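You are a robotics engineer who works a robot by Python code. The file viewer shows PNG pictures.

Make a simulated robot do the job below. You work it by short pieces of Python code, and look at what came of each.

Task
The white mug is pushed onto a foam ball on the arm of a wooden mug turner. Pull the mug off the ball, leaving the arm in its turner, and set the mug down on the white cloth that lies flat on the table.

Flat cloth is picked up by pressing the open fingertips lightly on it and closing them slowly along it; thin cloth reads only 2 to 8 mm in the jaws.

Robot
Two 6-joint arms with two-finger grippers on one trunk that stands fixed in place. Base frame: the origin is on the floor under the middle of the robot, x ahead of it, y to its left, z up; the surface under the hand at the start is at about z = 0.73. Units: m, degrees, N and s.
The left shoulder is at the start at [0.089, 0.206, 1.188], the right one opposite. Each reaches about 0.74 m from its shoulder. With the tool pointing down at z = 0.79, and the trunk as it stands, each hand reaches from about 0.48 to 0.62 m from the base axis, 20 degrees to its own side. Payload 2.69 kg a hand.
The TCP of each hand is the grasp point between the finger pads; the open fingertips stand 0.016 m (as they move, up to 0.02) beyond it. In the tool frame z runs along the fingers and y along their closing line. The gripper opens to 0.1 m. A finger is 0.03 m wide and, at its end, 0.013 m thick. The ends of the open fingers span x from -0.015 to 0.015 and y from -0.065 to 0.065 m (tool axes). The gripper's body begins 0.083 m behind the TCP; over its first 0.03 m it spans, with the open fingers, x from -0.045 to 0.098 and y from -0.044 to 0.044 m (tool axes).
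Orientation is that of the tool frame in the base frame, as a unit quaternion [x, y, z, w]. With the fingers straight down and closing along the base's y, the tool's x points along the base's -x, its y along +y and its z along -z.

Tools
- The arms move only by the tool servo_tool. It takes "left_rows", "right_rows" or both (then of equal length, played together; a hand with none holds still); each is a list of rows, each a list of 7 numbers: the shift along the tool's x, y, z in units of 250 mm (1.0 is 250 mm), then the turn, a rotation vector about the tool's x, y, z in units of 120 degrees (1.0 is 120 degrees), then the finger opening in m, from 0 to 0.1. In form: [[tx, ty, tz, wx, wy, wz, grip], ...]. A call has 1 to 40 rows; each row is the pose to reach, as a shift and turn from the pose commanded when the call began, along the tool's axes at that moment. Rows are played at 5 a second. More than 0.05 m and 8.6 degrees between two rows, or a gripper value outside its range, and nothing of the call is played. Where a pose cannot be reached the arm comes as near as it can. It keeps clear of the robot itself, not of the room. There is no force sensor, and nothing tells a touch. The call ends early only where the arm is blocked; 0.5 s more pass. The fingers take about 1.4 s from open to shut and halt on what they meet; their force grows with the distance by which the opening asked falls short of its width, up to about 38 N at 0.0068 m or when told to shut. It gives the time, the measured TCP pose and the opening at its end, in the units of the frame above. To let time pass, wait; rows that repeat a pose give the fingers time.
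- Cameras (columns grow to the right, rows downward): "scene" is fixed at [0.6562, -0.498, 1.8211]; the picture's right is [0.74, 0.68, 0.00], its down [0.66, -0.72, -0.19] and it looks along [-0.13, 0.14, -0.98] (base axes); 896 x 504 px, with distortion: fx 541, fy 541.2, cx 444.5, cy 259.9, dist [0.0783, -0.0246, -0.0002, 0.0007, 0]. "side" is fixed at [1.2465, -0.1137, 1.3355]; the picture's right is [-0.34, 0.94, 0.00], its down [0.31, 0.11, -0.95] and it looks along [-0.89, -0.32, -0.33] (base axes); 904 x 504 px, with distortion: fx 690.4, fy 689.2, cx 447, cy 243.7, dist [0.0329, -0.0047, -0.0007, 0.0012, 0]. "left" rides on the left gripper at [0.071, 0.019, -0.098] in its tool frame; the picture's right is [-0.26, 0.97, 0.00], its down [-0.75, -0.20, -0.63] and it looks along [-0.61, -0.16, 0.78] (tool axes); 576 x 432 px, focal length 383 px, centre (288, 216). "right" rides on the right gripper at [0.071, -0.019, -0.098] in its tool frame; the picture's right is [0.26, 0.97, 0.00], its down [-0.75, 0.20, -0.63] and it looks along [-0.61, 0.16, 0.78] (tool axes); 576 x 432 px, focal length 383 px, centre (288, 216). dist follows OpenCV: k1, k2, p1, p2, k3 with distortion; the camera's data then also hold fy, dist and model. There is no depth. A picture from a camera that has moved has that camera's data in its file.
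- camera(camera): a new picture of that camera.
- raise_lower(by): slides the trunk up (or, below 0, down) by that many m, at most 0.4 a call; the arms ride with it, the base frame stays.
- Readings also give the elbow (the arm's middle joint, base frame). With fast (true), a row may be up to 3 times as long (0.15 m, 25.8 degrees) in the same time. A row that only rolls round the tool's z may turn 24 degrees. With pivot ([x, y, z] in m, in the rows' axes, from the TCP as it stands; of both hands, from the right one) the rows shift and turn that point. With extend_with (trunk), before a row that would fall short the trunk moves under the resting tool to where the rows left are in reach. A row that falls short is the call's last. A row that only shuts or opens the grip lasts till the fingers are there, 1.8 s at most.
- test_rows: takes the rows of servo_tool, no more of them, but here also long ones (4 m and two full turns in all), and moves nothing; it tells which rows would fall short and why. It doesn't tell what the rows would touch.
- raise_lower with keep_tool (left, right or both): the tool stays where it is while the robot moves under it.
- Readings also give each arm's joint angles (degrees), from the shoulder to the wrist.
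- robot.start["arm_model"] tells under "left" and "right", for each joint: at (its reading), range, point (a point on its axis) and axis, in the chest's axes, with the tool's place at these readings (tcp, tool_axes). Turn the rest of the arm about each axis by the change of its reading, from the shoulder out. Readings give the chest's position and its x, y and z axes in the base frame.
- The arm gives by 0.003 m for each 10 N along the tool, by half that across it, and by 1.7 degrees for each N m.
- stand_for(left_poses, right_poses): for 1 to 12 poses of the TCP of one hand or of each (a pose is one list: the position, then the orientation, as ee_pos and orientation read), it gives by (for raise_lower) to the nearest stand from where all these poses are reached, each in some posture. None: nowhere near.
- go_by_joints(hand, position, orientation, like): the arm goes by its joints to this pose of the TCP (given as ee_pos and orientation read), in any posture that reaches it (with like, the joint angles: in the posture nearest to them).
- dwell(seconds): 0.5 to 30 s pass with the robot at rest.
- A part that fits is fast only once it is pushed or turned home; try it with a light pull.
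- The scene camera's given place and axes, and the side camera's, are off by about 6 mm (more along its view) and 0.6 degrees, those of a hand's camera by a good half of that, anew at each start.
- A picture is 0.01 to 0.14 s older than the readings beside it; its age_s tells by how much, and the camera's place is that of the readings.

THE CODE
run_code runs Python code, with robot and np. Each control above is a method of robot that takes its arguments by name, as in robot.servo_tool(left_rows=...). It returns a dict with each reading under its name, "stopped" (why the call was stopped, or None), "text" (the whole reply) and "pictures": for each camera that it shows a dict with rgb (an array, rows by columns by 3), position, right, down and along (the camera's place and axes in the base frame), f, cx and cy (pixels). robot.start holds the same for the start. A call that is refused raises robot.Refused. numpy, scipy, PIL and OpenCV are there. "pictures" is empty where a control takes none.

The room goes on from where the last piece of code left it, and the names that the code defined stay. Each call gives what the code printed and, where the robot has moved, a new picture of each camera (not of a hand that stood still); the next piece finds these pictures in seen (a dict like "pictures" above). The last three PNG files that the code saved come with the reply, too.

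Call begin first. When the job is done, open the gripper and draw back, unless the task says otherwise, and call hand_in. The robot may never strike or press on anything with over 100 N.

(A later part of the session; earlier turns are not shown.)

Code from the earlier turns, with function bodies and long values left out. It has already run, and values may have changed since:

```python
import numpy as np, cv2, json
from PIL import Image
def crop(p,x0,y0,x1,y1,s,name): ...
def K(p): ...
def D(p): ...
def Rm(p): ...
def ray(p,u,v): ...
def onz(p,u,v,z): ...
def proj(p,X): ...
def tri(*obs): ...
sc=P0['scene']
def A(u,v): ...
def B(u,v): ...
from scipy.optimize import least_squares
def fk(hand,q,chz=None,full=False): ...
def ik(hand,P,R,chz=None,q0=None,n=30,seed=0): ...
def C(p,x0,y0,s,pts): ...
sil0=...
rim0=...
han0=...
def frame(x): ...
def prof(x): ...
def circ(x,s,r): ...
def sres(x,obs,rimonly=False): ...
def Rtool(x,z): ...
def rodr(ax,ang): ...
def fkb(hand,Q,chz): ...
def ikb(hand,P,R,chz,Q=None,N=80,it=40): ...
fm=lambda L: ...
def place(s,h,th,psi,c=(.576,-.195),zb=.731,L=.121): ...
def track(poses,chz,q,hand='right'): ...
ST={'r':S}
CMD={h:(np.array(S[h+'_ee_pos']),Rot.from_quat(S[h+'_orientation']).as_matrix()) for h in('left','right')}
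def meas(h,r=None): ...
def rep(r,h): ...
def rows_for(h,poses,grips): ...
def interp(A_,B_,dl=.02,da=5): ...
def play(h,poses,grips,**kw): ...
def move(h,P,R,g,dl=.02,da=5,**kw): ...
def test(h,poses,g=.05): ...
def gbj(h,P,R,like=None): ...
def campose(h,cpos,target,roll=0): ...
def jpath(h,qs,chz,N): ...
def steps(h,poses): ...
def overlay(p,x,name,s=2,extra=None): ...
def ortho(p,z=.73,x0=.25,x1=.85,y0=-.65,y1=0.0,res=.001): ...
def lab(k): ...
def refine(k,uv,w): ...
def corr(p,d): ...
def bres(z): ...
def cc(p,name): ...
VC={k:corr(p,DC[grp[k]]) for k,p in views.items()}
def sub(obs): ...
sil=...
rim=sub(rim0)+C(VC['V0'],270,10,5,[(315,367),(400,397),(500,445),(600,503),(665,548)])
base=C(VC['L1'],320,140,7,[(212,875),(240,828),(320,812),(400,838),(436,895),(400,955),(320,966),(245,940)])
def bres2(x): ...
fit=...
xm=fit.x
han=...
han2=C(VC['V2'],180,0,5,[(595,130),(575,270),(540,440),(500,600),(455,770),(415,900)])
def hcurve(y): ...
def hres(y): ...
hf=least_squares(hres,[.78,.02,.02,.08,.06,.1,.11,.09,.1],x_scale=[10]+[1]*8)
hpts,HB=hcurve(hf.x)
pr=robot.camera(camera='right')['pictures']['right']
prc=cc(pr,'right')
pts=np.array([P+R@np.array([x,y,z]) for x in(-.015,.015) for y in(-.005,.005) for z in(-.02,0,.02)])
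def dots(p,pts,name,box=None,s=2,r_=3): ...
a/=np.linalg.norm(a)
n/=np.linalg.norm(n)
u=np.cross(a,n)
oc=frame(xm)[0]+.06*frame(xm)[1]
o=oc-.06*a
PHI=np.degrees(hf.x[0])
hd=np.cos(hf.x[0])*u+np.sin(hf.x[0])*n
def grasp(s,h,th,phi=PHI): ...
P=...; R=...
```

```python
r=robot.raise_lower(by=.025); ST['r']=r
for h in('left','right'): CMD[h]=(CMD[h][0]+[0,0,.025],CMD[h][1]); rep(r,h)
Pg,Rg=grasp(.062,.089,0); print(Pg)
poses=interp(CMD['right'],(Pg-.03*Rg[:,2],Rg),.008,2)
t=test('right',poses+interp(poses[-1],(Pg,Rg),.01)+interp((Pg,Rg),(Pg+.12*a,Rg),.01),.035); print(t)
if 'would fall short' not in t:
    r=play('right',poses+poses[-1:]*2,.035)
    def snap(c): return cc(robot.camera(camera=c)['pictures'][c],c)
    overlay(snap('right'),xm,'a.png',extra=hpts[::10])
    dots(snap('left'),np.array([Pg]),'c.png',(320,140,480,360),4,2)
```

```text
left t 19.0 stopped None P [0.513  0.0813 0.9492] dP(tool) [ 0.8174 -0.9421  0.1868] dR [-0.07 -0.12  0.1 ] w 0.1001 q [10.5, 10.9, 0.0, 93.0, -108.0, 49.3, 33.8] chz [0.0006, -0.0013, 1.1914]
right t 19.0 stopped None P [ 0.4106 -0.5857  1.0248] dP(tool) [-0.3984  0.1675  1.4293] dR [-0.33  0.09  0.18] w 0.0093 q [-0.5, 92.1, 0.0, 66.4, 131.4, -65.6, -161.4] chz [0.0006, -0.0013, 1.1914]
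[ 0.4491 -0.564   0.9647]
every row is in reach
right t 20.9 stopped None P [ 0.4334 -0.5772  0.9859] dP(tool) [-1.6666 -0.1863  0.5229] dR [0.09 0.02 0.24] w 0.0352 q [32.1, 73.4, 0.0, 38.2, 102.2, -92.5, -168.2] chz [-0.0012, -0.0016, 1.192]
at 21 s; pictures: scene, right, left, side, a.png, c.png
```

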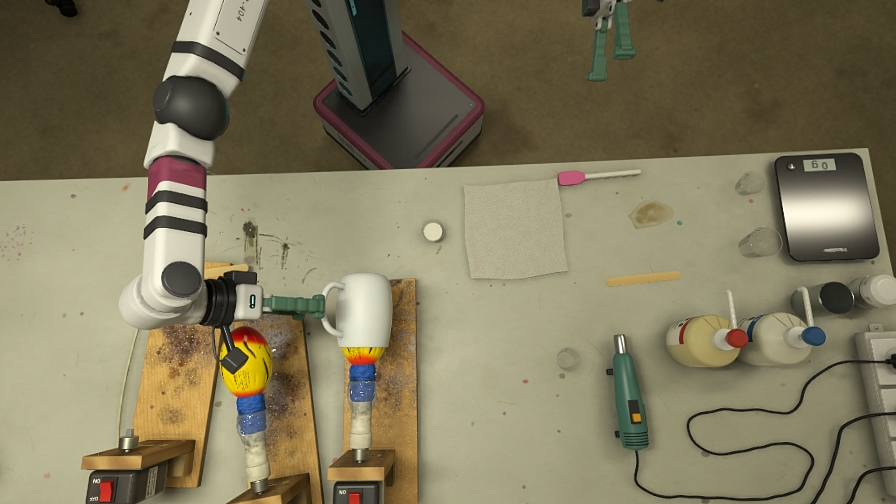

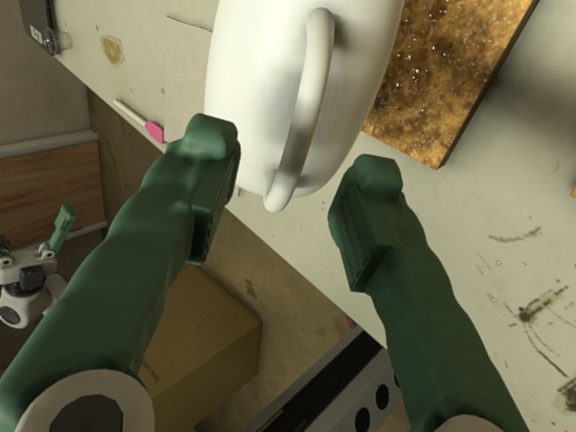

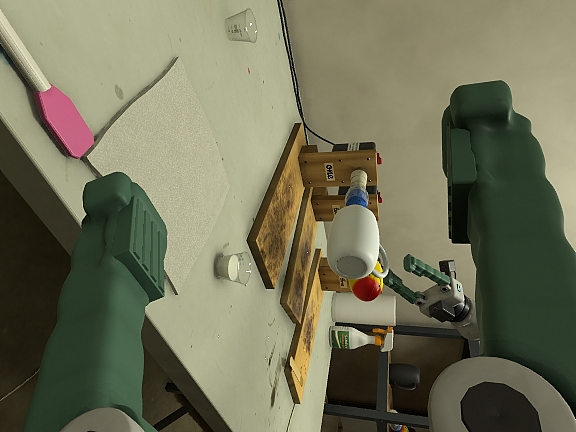

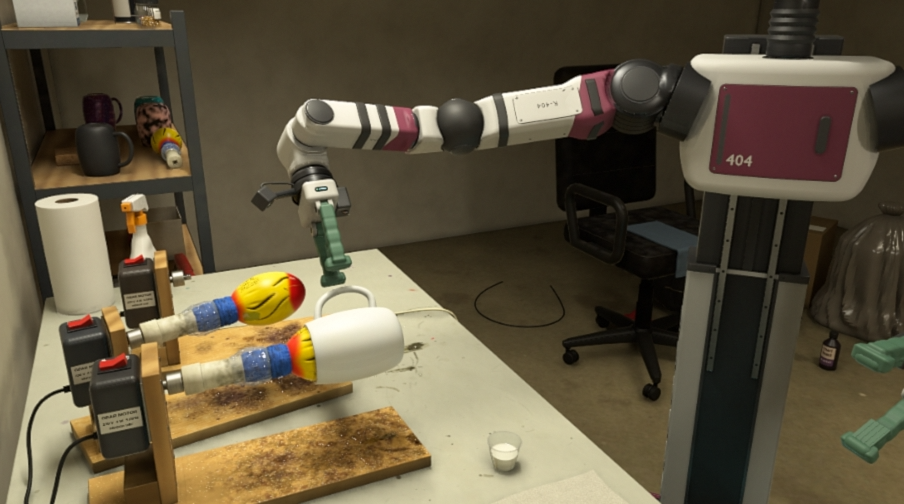

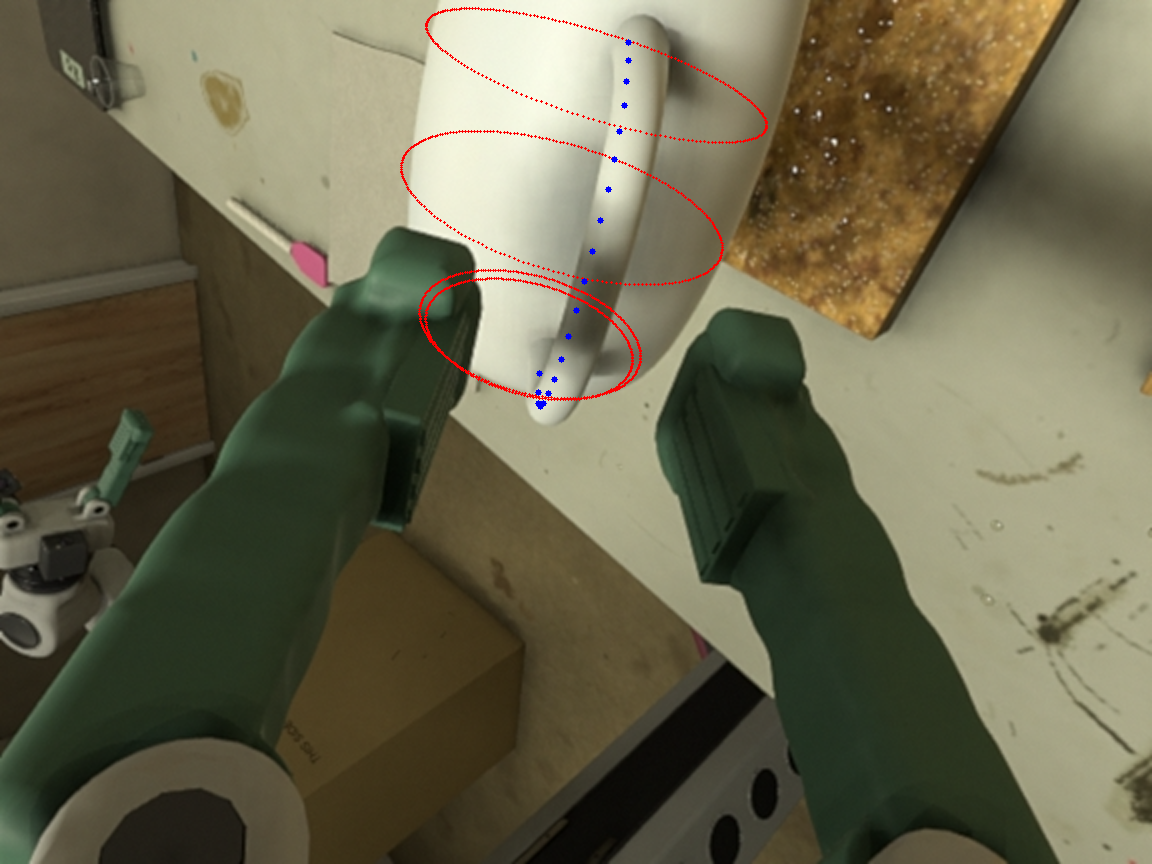

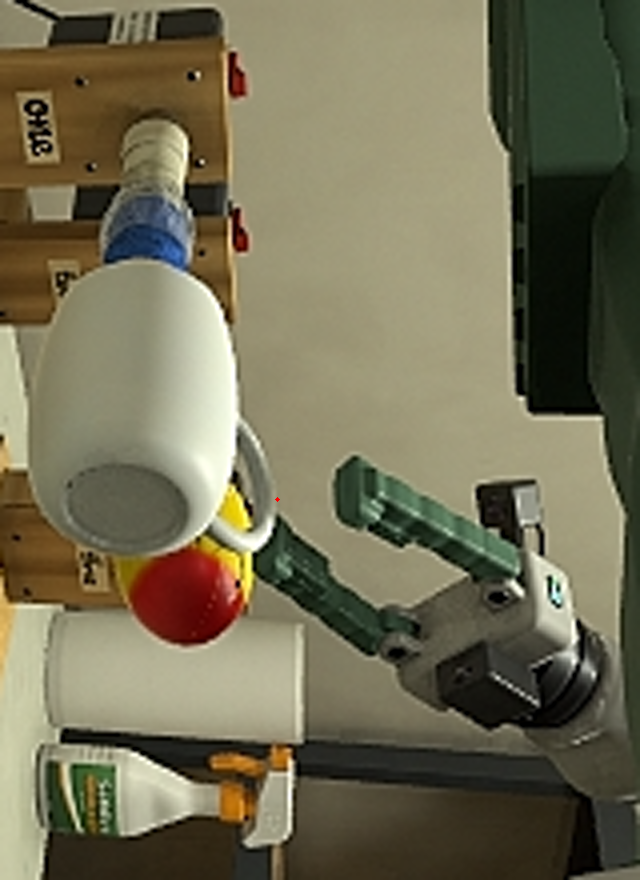

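```python
Pg2=Pg+.002*Rg[:,1]
poses=interp(CMD['right'],(Pg2,Rg),.005,2)
r=play('right',poses+poses[-1:]*2,.035)
r=play('right',[CMD['right']],.024)
pr=snap('right'); P,R=meas('right')
pts=np.array([P+R@np.array([x,0,z]) for x in(-.015,0,.015) for z in(.007,)])
dots(pr,pts,'a.png',(170,30,430,330),4)
dots(snap('scene'),pts,'b.png',(250,250,410,380),6,2)
dots(snap('side'),pts,'c.png',(270,230,420,390),6,2)
```

```text
right t 22.8 stopped None P [ 0.4487 -0.5643  0.9632] dP(tool) [-0.0225 -0.5933  0.6982] dR [0.12 0.15 0.3 ] w 0.0352 q [30.1, 70.5, 0.0, 41.7, 101.6, -88.8, -166.6] chz [-0.0008, -0.0014, 1.192]
right t 23.8 stopped None P [ 0.449  -0.5644  0.963 ] dP(tool) [ 0.2606 -0.5639  0.941 ] dR [0.12 0.15 0.3 ] w 0.0244 q [30.3, 70.4, 0.0, 41.4, 101.4, -88.9, -166.7] chz [-0.0007, 0.0004, 1.1924]
at 24 s; pictures: scene, right, side, a.png, b.png, c.png
```

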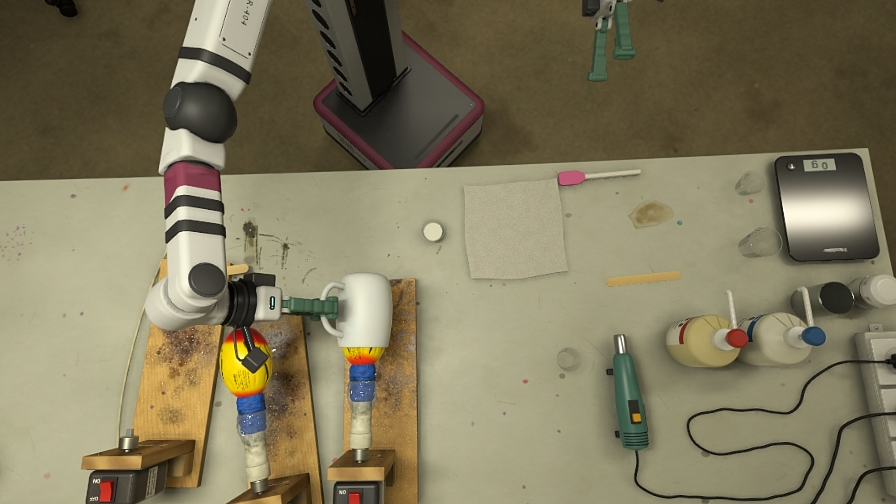

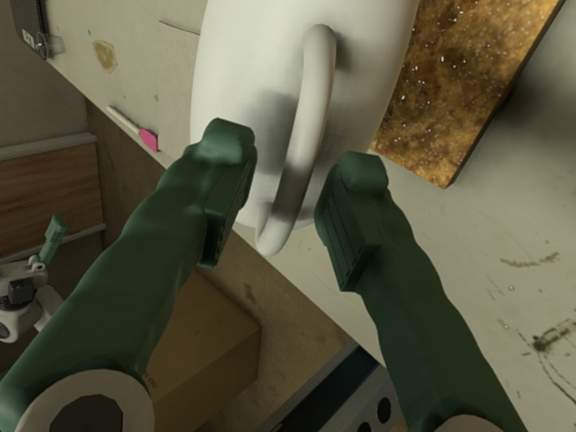

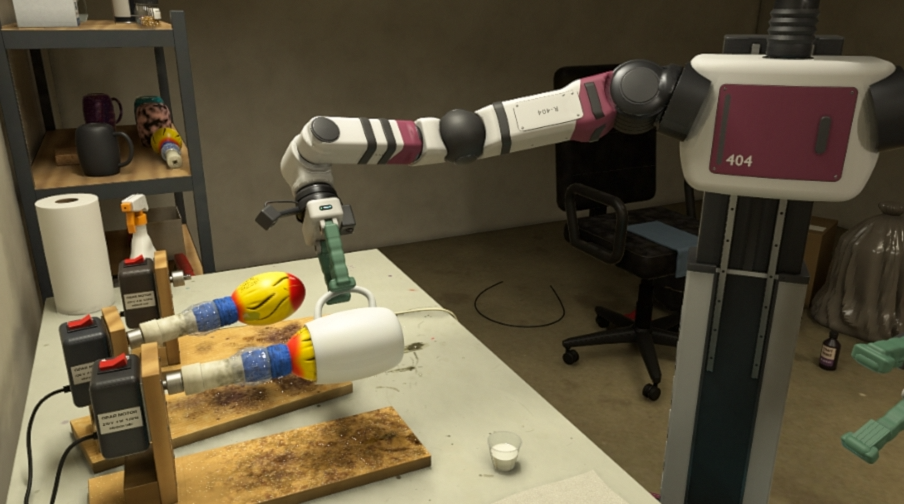

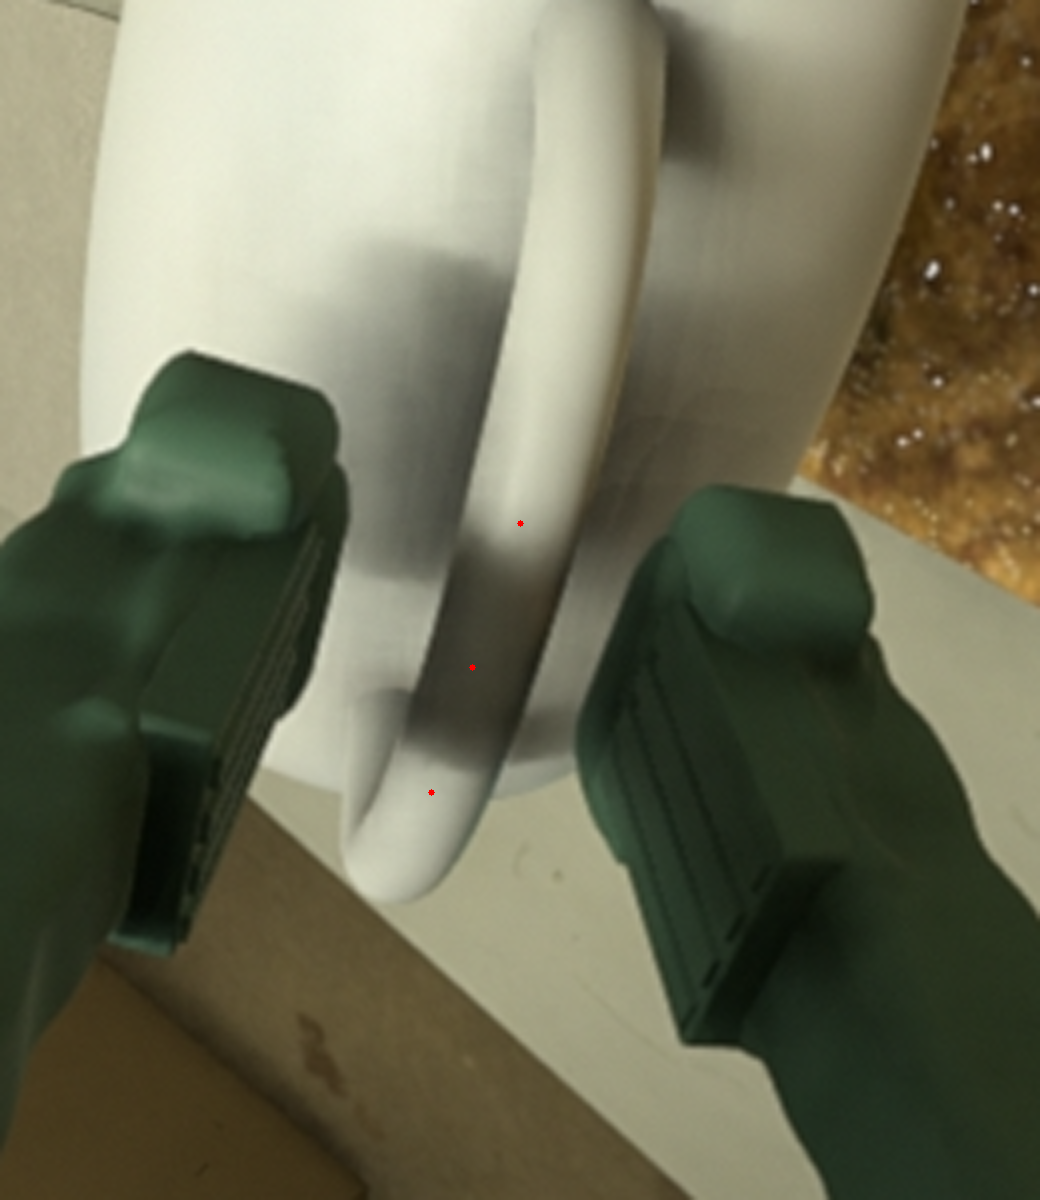

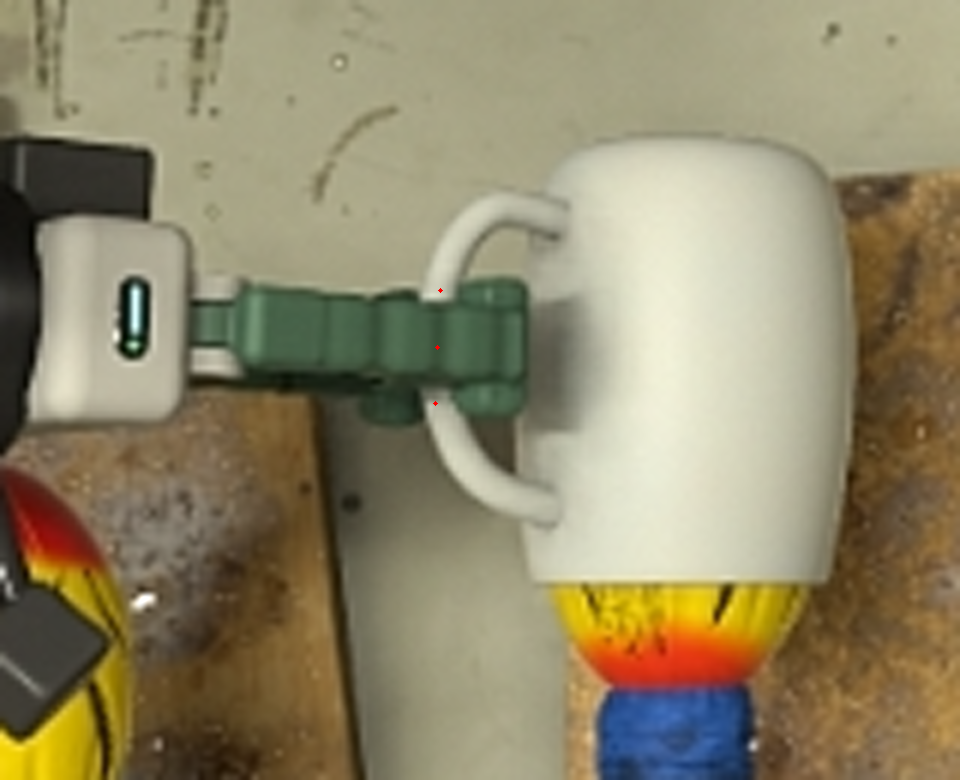

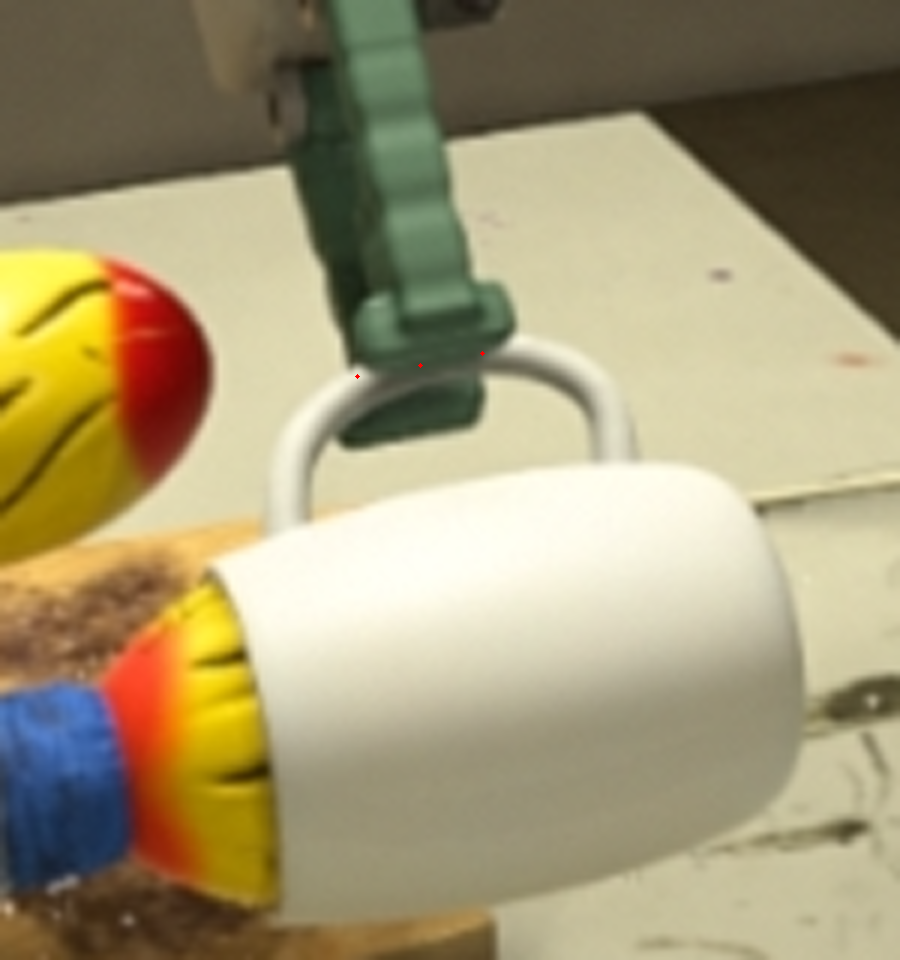

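```python
REF={c:snap(c) for c in('scene','side','left','right')}
Pg3=Pg2+.0012*Rg[:,1]
r=play('right',[(Pg3,Rg)]*2,.024)
r=play('right',[(Pg3,Rg)]*6,[.018,.014,.010,.006,.002,0.0])
r=play('right',[(Pg3,Rg)]*2,0.0)
G0={c:snap(c) for c in('scene','side','left','right')}
crop(G0['right'],170,30,430,330,4,'a.png')
crop(G0['side'],80,230,440,480,3,'b.png')
```

```text
right t 24.3 stopped None P [ 0.4478 -0.5659  0.9629] dP(tool) [ 0.5253 -0.3384 -0.3231] dR [0.12 0.15 0.3 ] w 0.0244 q [30.6, 70.4, 0.0, 40.8, 101.3, -89.1, -167.1] chz [-0.0008, 0.0004, 1.1924]
right t 32.3 stopped None P [ 0.4471 -0.5654  0.9635] dP(tool) [-0.3316 -0.6287 -0.8536] dR [0.15 0.07 0.1 ] w 0.0106 q [30.8, 70.3, 0.0, 40.4, 101.1, -89.2, -167.4] chz [-0.0009, 0.0006, 1.1924]
right t 32.8 stopped None P [ 0.4471 -0.5654  0.9635] dP(tool) [-0.3316 -0.6287 -0.8536] dR [0.15 0.07 0.1 ] w 0.0101 q [30.7, 70.3, 0.0, 40.4, 101.1, -89.2, -167.4] chz [-0.0008, 0.0006, 1.1924]
at 33 s; pictures: scene, right, side, a.png, b.png
```

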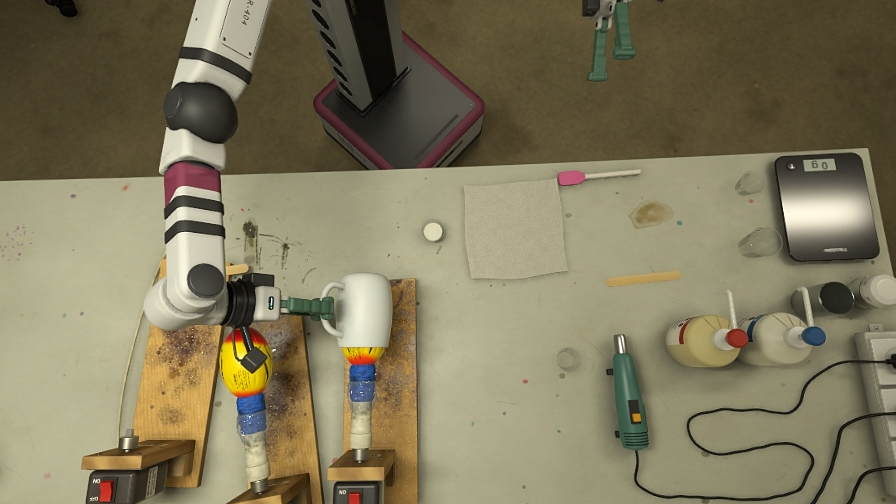

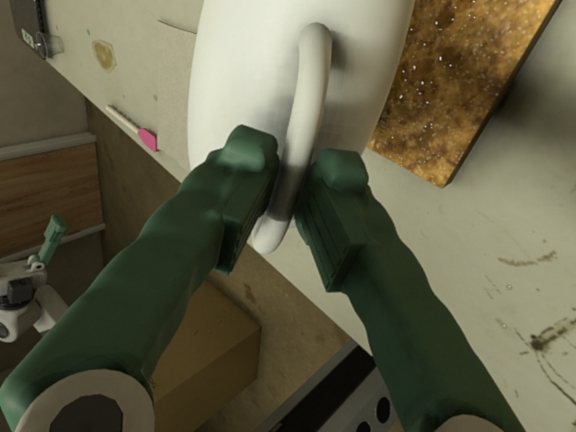

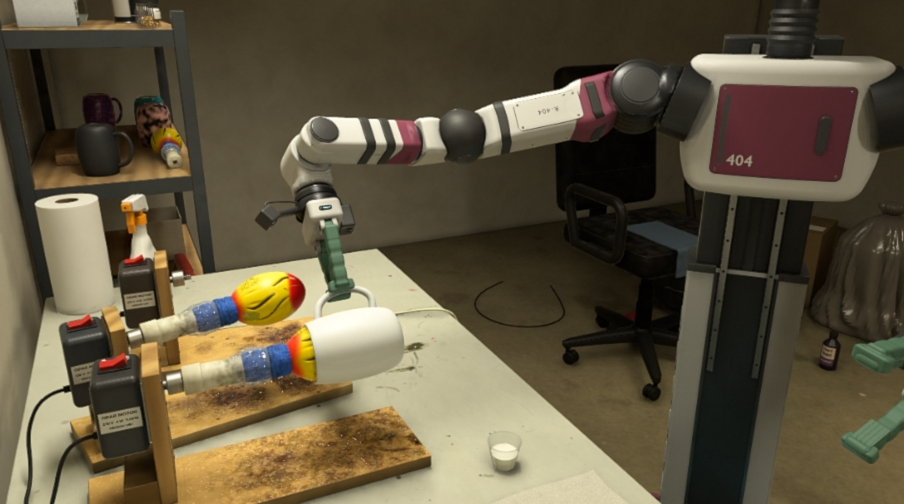

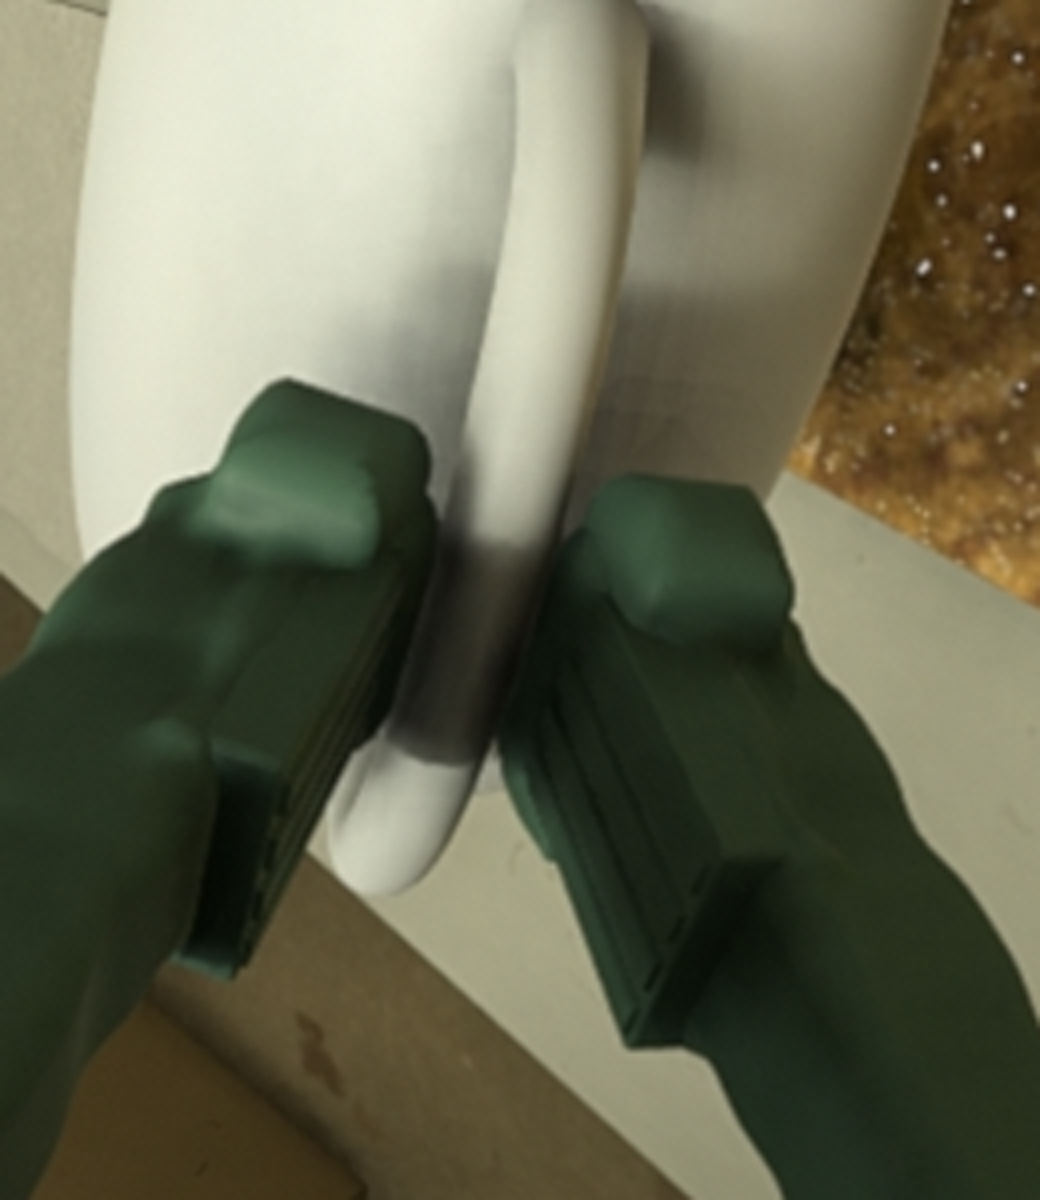

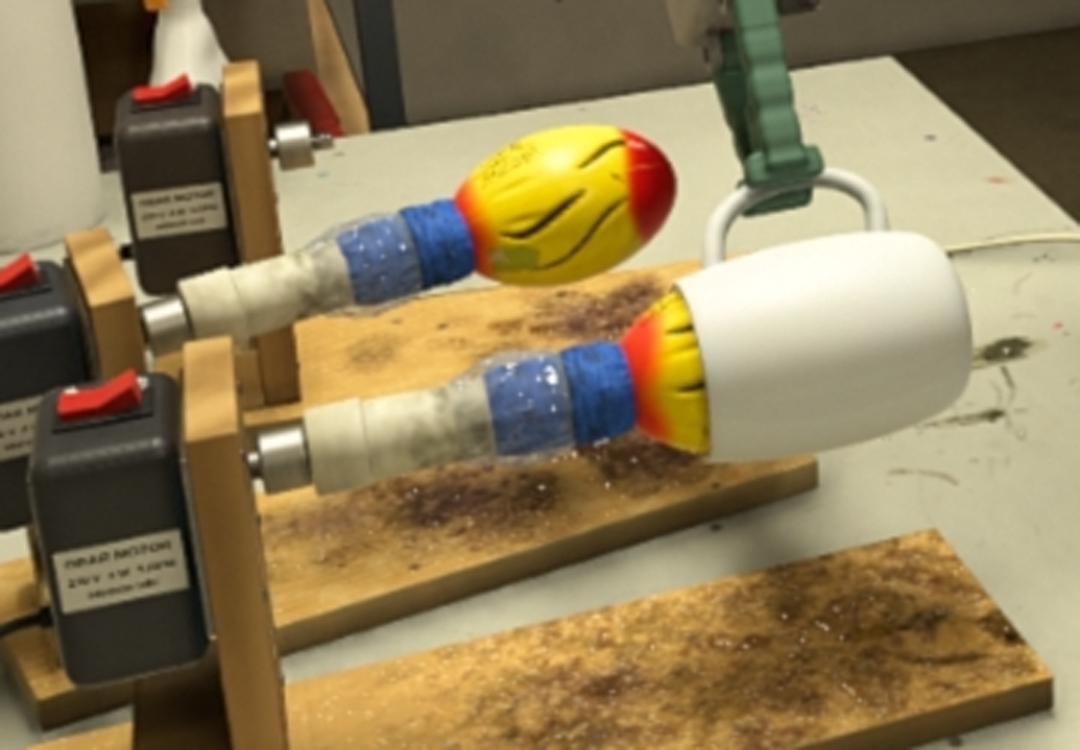

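```python
r=play('right',[(Pg3,Rg)],.022)
Pg4=Pg3+.0055*Rg[:,2]-.0003*Rg[:,1]
r=play('right',interp((Pg3,Rg),(Pg4,Rg),.002)+[(Pg4,Rg)]*2,.022)
r=play('right',[(Pg4,Rg)]*4,[.014,.009,.004,0.0])
r=play('right',[(Pg4,Rg)]*2,0.0)
G1={c:snap(c) for c in('scene','side','left','right')}
def pair(A_,B_,box,s,name):
    x0,y0,x1,y1=box
    Image.fromarray(np.hstack([cv2.resize(np.asarray(p['rgb'])[y0:y1,x0:x1],None,fx=s,fy=s,interpolation=cv2.INTER_CUBIC) for p in(A_,B_)])).save(name)
pair(G0['side'],G1['side'],(305,255,385,325),8,'a.png')
pair(G0['scene'],G1['scene'],(290,270,370,350),8,'b.png')
pair(G0['right'],G1['right'],(200,100,380,300),3,'c.png')
```

```text
right t 33.8 stopped None P [ 0.4463 -0.5645  0.9623] dP(tool) [-1.5096  0.2008  0.0486] dR [0.15 0.07 0.1 ] w 0.0222 q [30.0, 70.5, 0.0, 41.6, 101.7, -88.9, -166.7] chz [-0.0008, 0.0005, 1.1924]
right t 34.9 stopped None P [ 0.4491 -0.5629  0.9589] dP(tool) [-0.6727  0.6305 -0.8424] dR [0.15 0.07 0.1 ] w 0.0222 q [30.4, 69.7, 0.0, 41.3, 100.9, -88.5, -166.9] chz [-0.0007, 0.0004, 1.1924]
right t 36.9 stopped None P [ 0.4525 -0.5617  0.9569] dP(tool) [ 0.8378 -0.3441  2.8682] dR [-0.11 -0.1   0.4 ] w 0.0034 q [31.0, 69.3, 0.0, 40.5, 100.3, -88.9, -167.2] chz [-0.0002, -0.0002, 1.1916]
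right t 37.4 stopped None P [ 0.4525 -0.5616  0.957 ] dP(tool) [ 0.7632 -0.4621  2.846 ] dR [-0.03 -0.28  0.36] w 0.0034 q [31.1, 69.3, 0.0, 40.5, 100.2, -88.9, -167.2] chz [-0.0003, -0.0002, 1.1917]
at 37 s; pictures: scene, right, side, a.png, b.png, c.png
```

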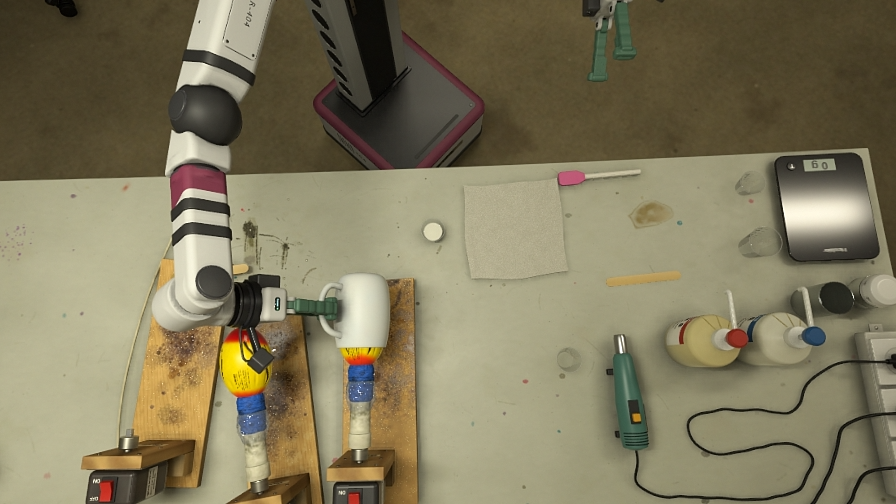

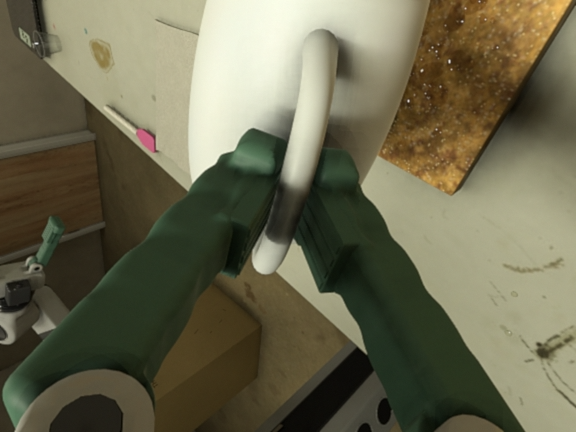

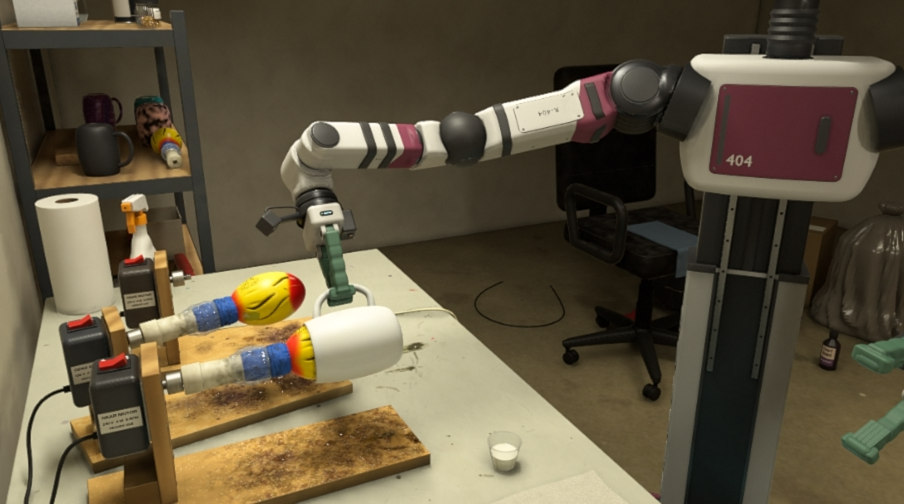

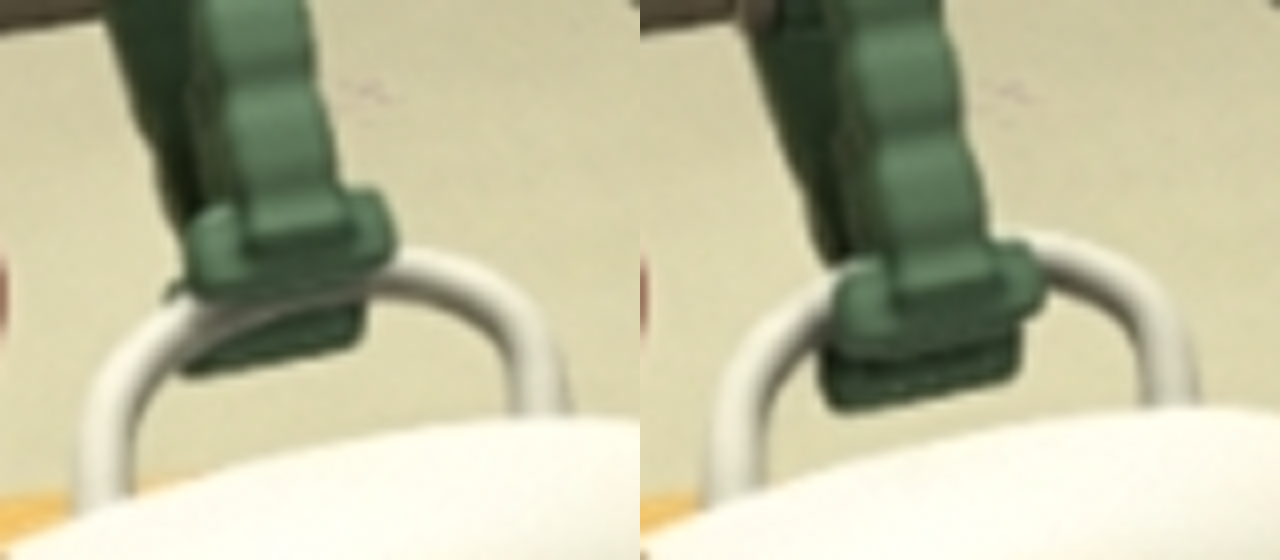

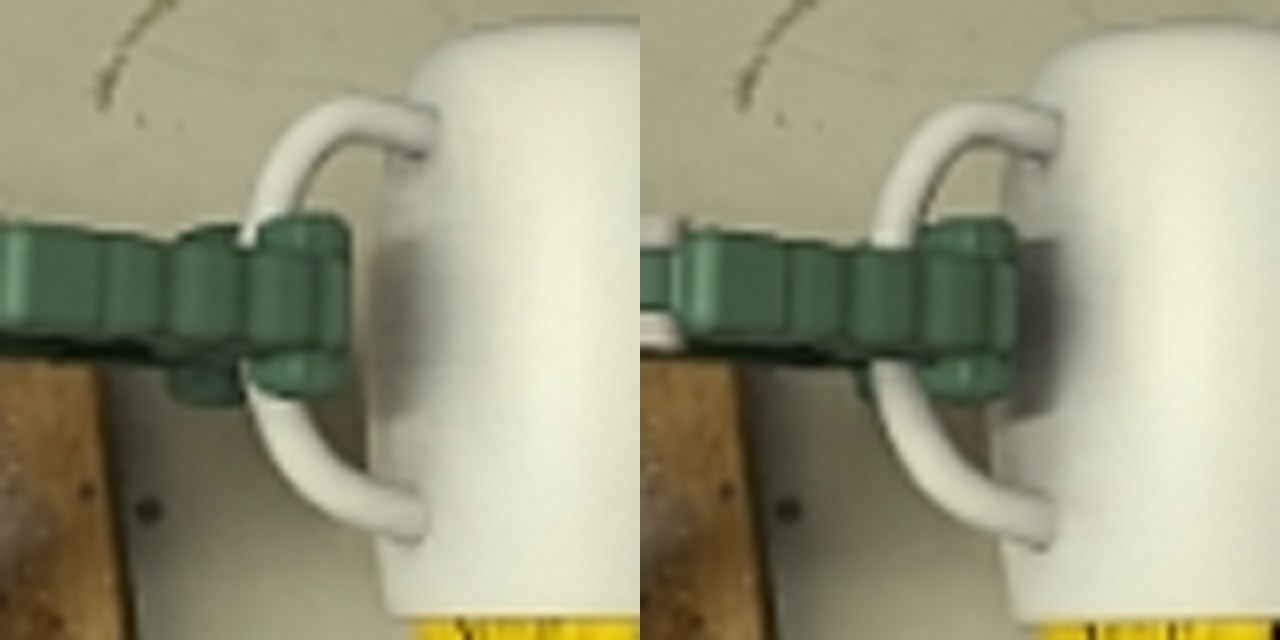

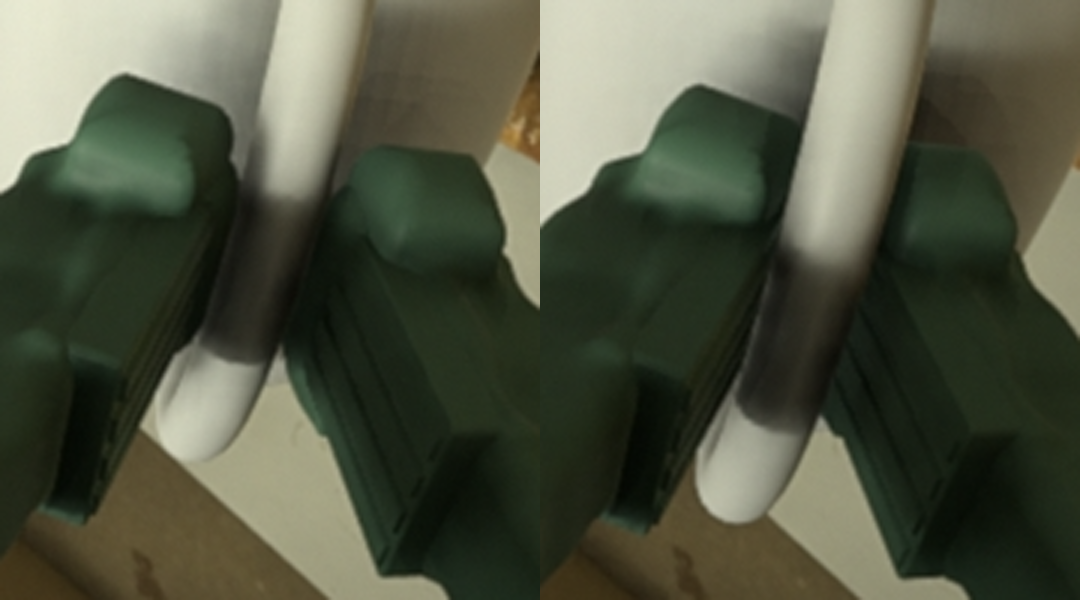

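```python
def shift(A_,B_,box):
    x0,y0,x1,y1=box; g=lambda p:cv2.cvtColor(np.asarray(p['rgb']),cv2.COLOR_RGB2GRAY).astype('f4')
    w=np.array([[1,0,x0],[0,1,y0]],'f4'); ga,gb=g(A_),g(B_)
    m=cv2.matchTemplate(gb[max(0,y0-25):y1+25,max(0,x0-25):x1+25],ga[y0:y1,x0:x1],cv2.TM_CCOEFF_NORMED); l=cv2.minMaxLoc(m)[3]
    w[0,2]=max(0,x0-25)+l[0]; w[1,2]=max(0,y0-25)+l[1]
    try: c,w=cv2.findTransformECC(ga[y0:y1,x0:x1],gb,w,cv2.MOTION_TRANSLATION,(3,50,1e-4),None,1)
    except cv2.error: c=0
    return np.round(w[:,2]-[x0,y0],2).tolist(),round(c,2)
BOX={'scene':{'board_tip':(396,282,412,330),'upright':(335,455,395,500),'arm':(348,375,377,440),'rim':(345,340,385,352)},
     'side':{'board':(300,425,400,465),'motor':(95,350,160,450),'arm':(182,350,275,388),'ballneck':(275,340,300,380),'base':(385,312,408,365)}}
def status(X=None):
    X=X or {c:snap(c) for c in('scene','side','left','right')}
    for c in BOX: print(c,{k:shift(REF[c],X[c],b) for k,b in BOX[c].items()})
    return X
status(G1)
Pg5=Pg4+.0025*Rg[:,2]
r=play('right',interp((Pg4,Rg),(Pg5,Rg),.001)+[(Pg5,Rg)]*3,0.0)
G2=status()
pair(G1['right'],G2['right'],(170,10,440,300),2,'c.png')
```

```text
scene {'board_tip': ([-1.96, -0.15], 0.96), 'upright': ([-0.51, 0.25], 0.98), 'arm': ([-1.19, 0.31], 0.97), 'rim': ([-1.35, 0.33], 0.97)}
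side {'board': ([-0.81, -1.38], 0.98), 'motor': ([-0.12, -0.2], 1.0), 'arm': ([-0.41, -0.54], 0.99), 'ballneck': ([-0.38, -0.4], 0.99), 'base': ([-0.87, -0.09], 0.99)}
right t 38.7 stopped None P [ 0.4525 -0.5615  0.9568] dP(tool) [ 0.6948 -0.3703  0.5381] dR [ 0.11 -0.22  0.34] w 0.0034 q [30.8, 69.2, 0.0, 40.9, 100.3, -88.6, -167.0] chz [0.0008, -0.0003, 1.1918]
scene {'board_tip': ([-1.98, -0.14], 0.95), 'upright': ([-0.5, 0.27], 0.98), 'arm': ([-1.18, 0.31], 0.97), 'rim': ([-1.35, 0.32], 0.97)}
side {'board': ([-0.82, -1.4], 0.98), 'motor': ([-0.14, -0.18], 1.0), 'arm': ([-0.4, -0.5], 0.99), 'ballneck': ([-0.36, -0.35], 0.99), 'base': ([-0.88, -0.06], 0.99)}
at 39 s; pictures: scene, side, c.png
```

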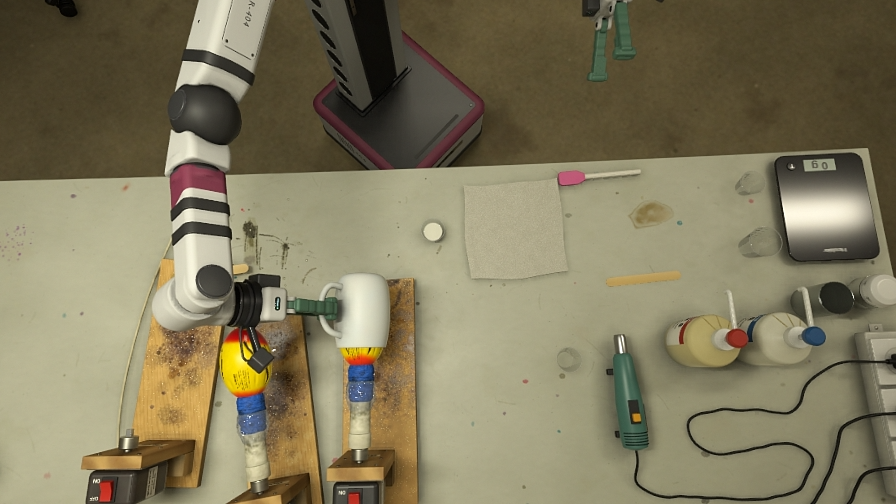

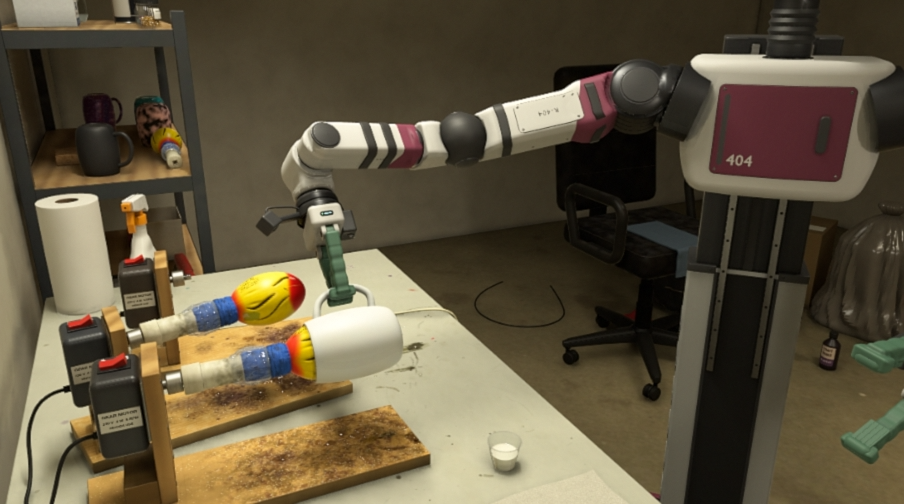

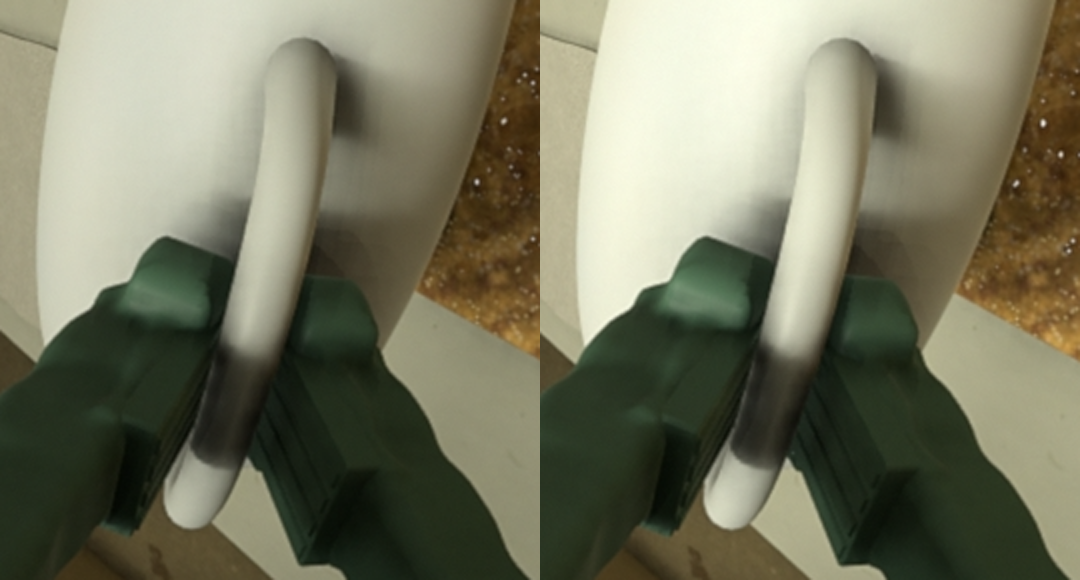

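```python
a2=a+.009*n; a2/=np.linalg.norm(a2)
Pg5=Pg5+.0005*Rg[:,0]+.0004*Rg[:,2]
poses=[(Pg5+d*a2,Rg) for d in np.arange(.001,.0061,.001)]
r=play('right',poses+poses[-1:]*2,0.0)
G3=status()
pair(G2['right'],G3['right'],(170,10,440,300),2,'c.png')
pair(G2['side'],G3['side'],(130,270,420,420),2.5,'b.png')
```

```text
right t 40.4 stopped None P [ 0.4508 -0.5604  0.956 ] dP(tool) [4.2438 0.5202 0.4432] dR [0.08 0.06 0.34] w 0.0025 q [26.8, 70.4, 0.0, 46.5, 103.3, -86.2, -164.3] chz [0.0025, -0.0021, 1.1914]
scene {'board_tip': ([-1.96, -0.2], 0.95), 'upright': ([-0.54, 0.22], 0.98), 'arm': ([-1.19, 0.25], 0.97), 'rim': ([-1.29, 0.22], 0.98)}
side {'board': ([-0.71, -1.38], 0.98), 'motor': ([-0.04, -0.24], 1.0), 'arm': ([-0.31, -0.49], 0.99), 'ballneck': ([-0.32, -0.35], 0.99), 'base': ([-0.76, -0.07], 0.99)}
at 40 s; pictures: scene, side, c.png, b.png
```

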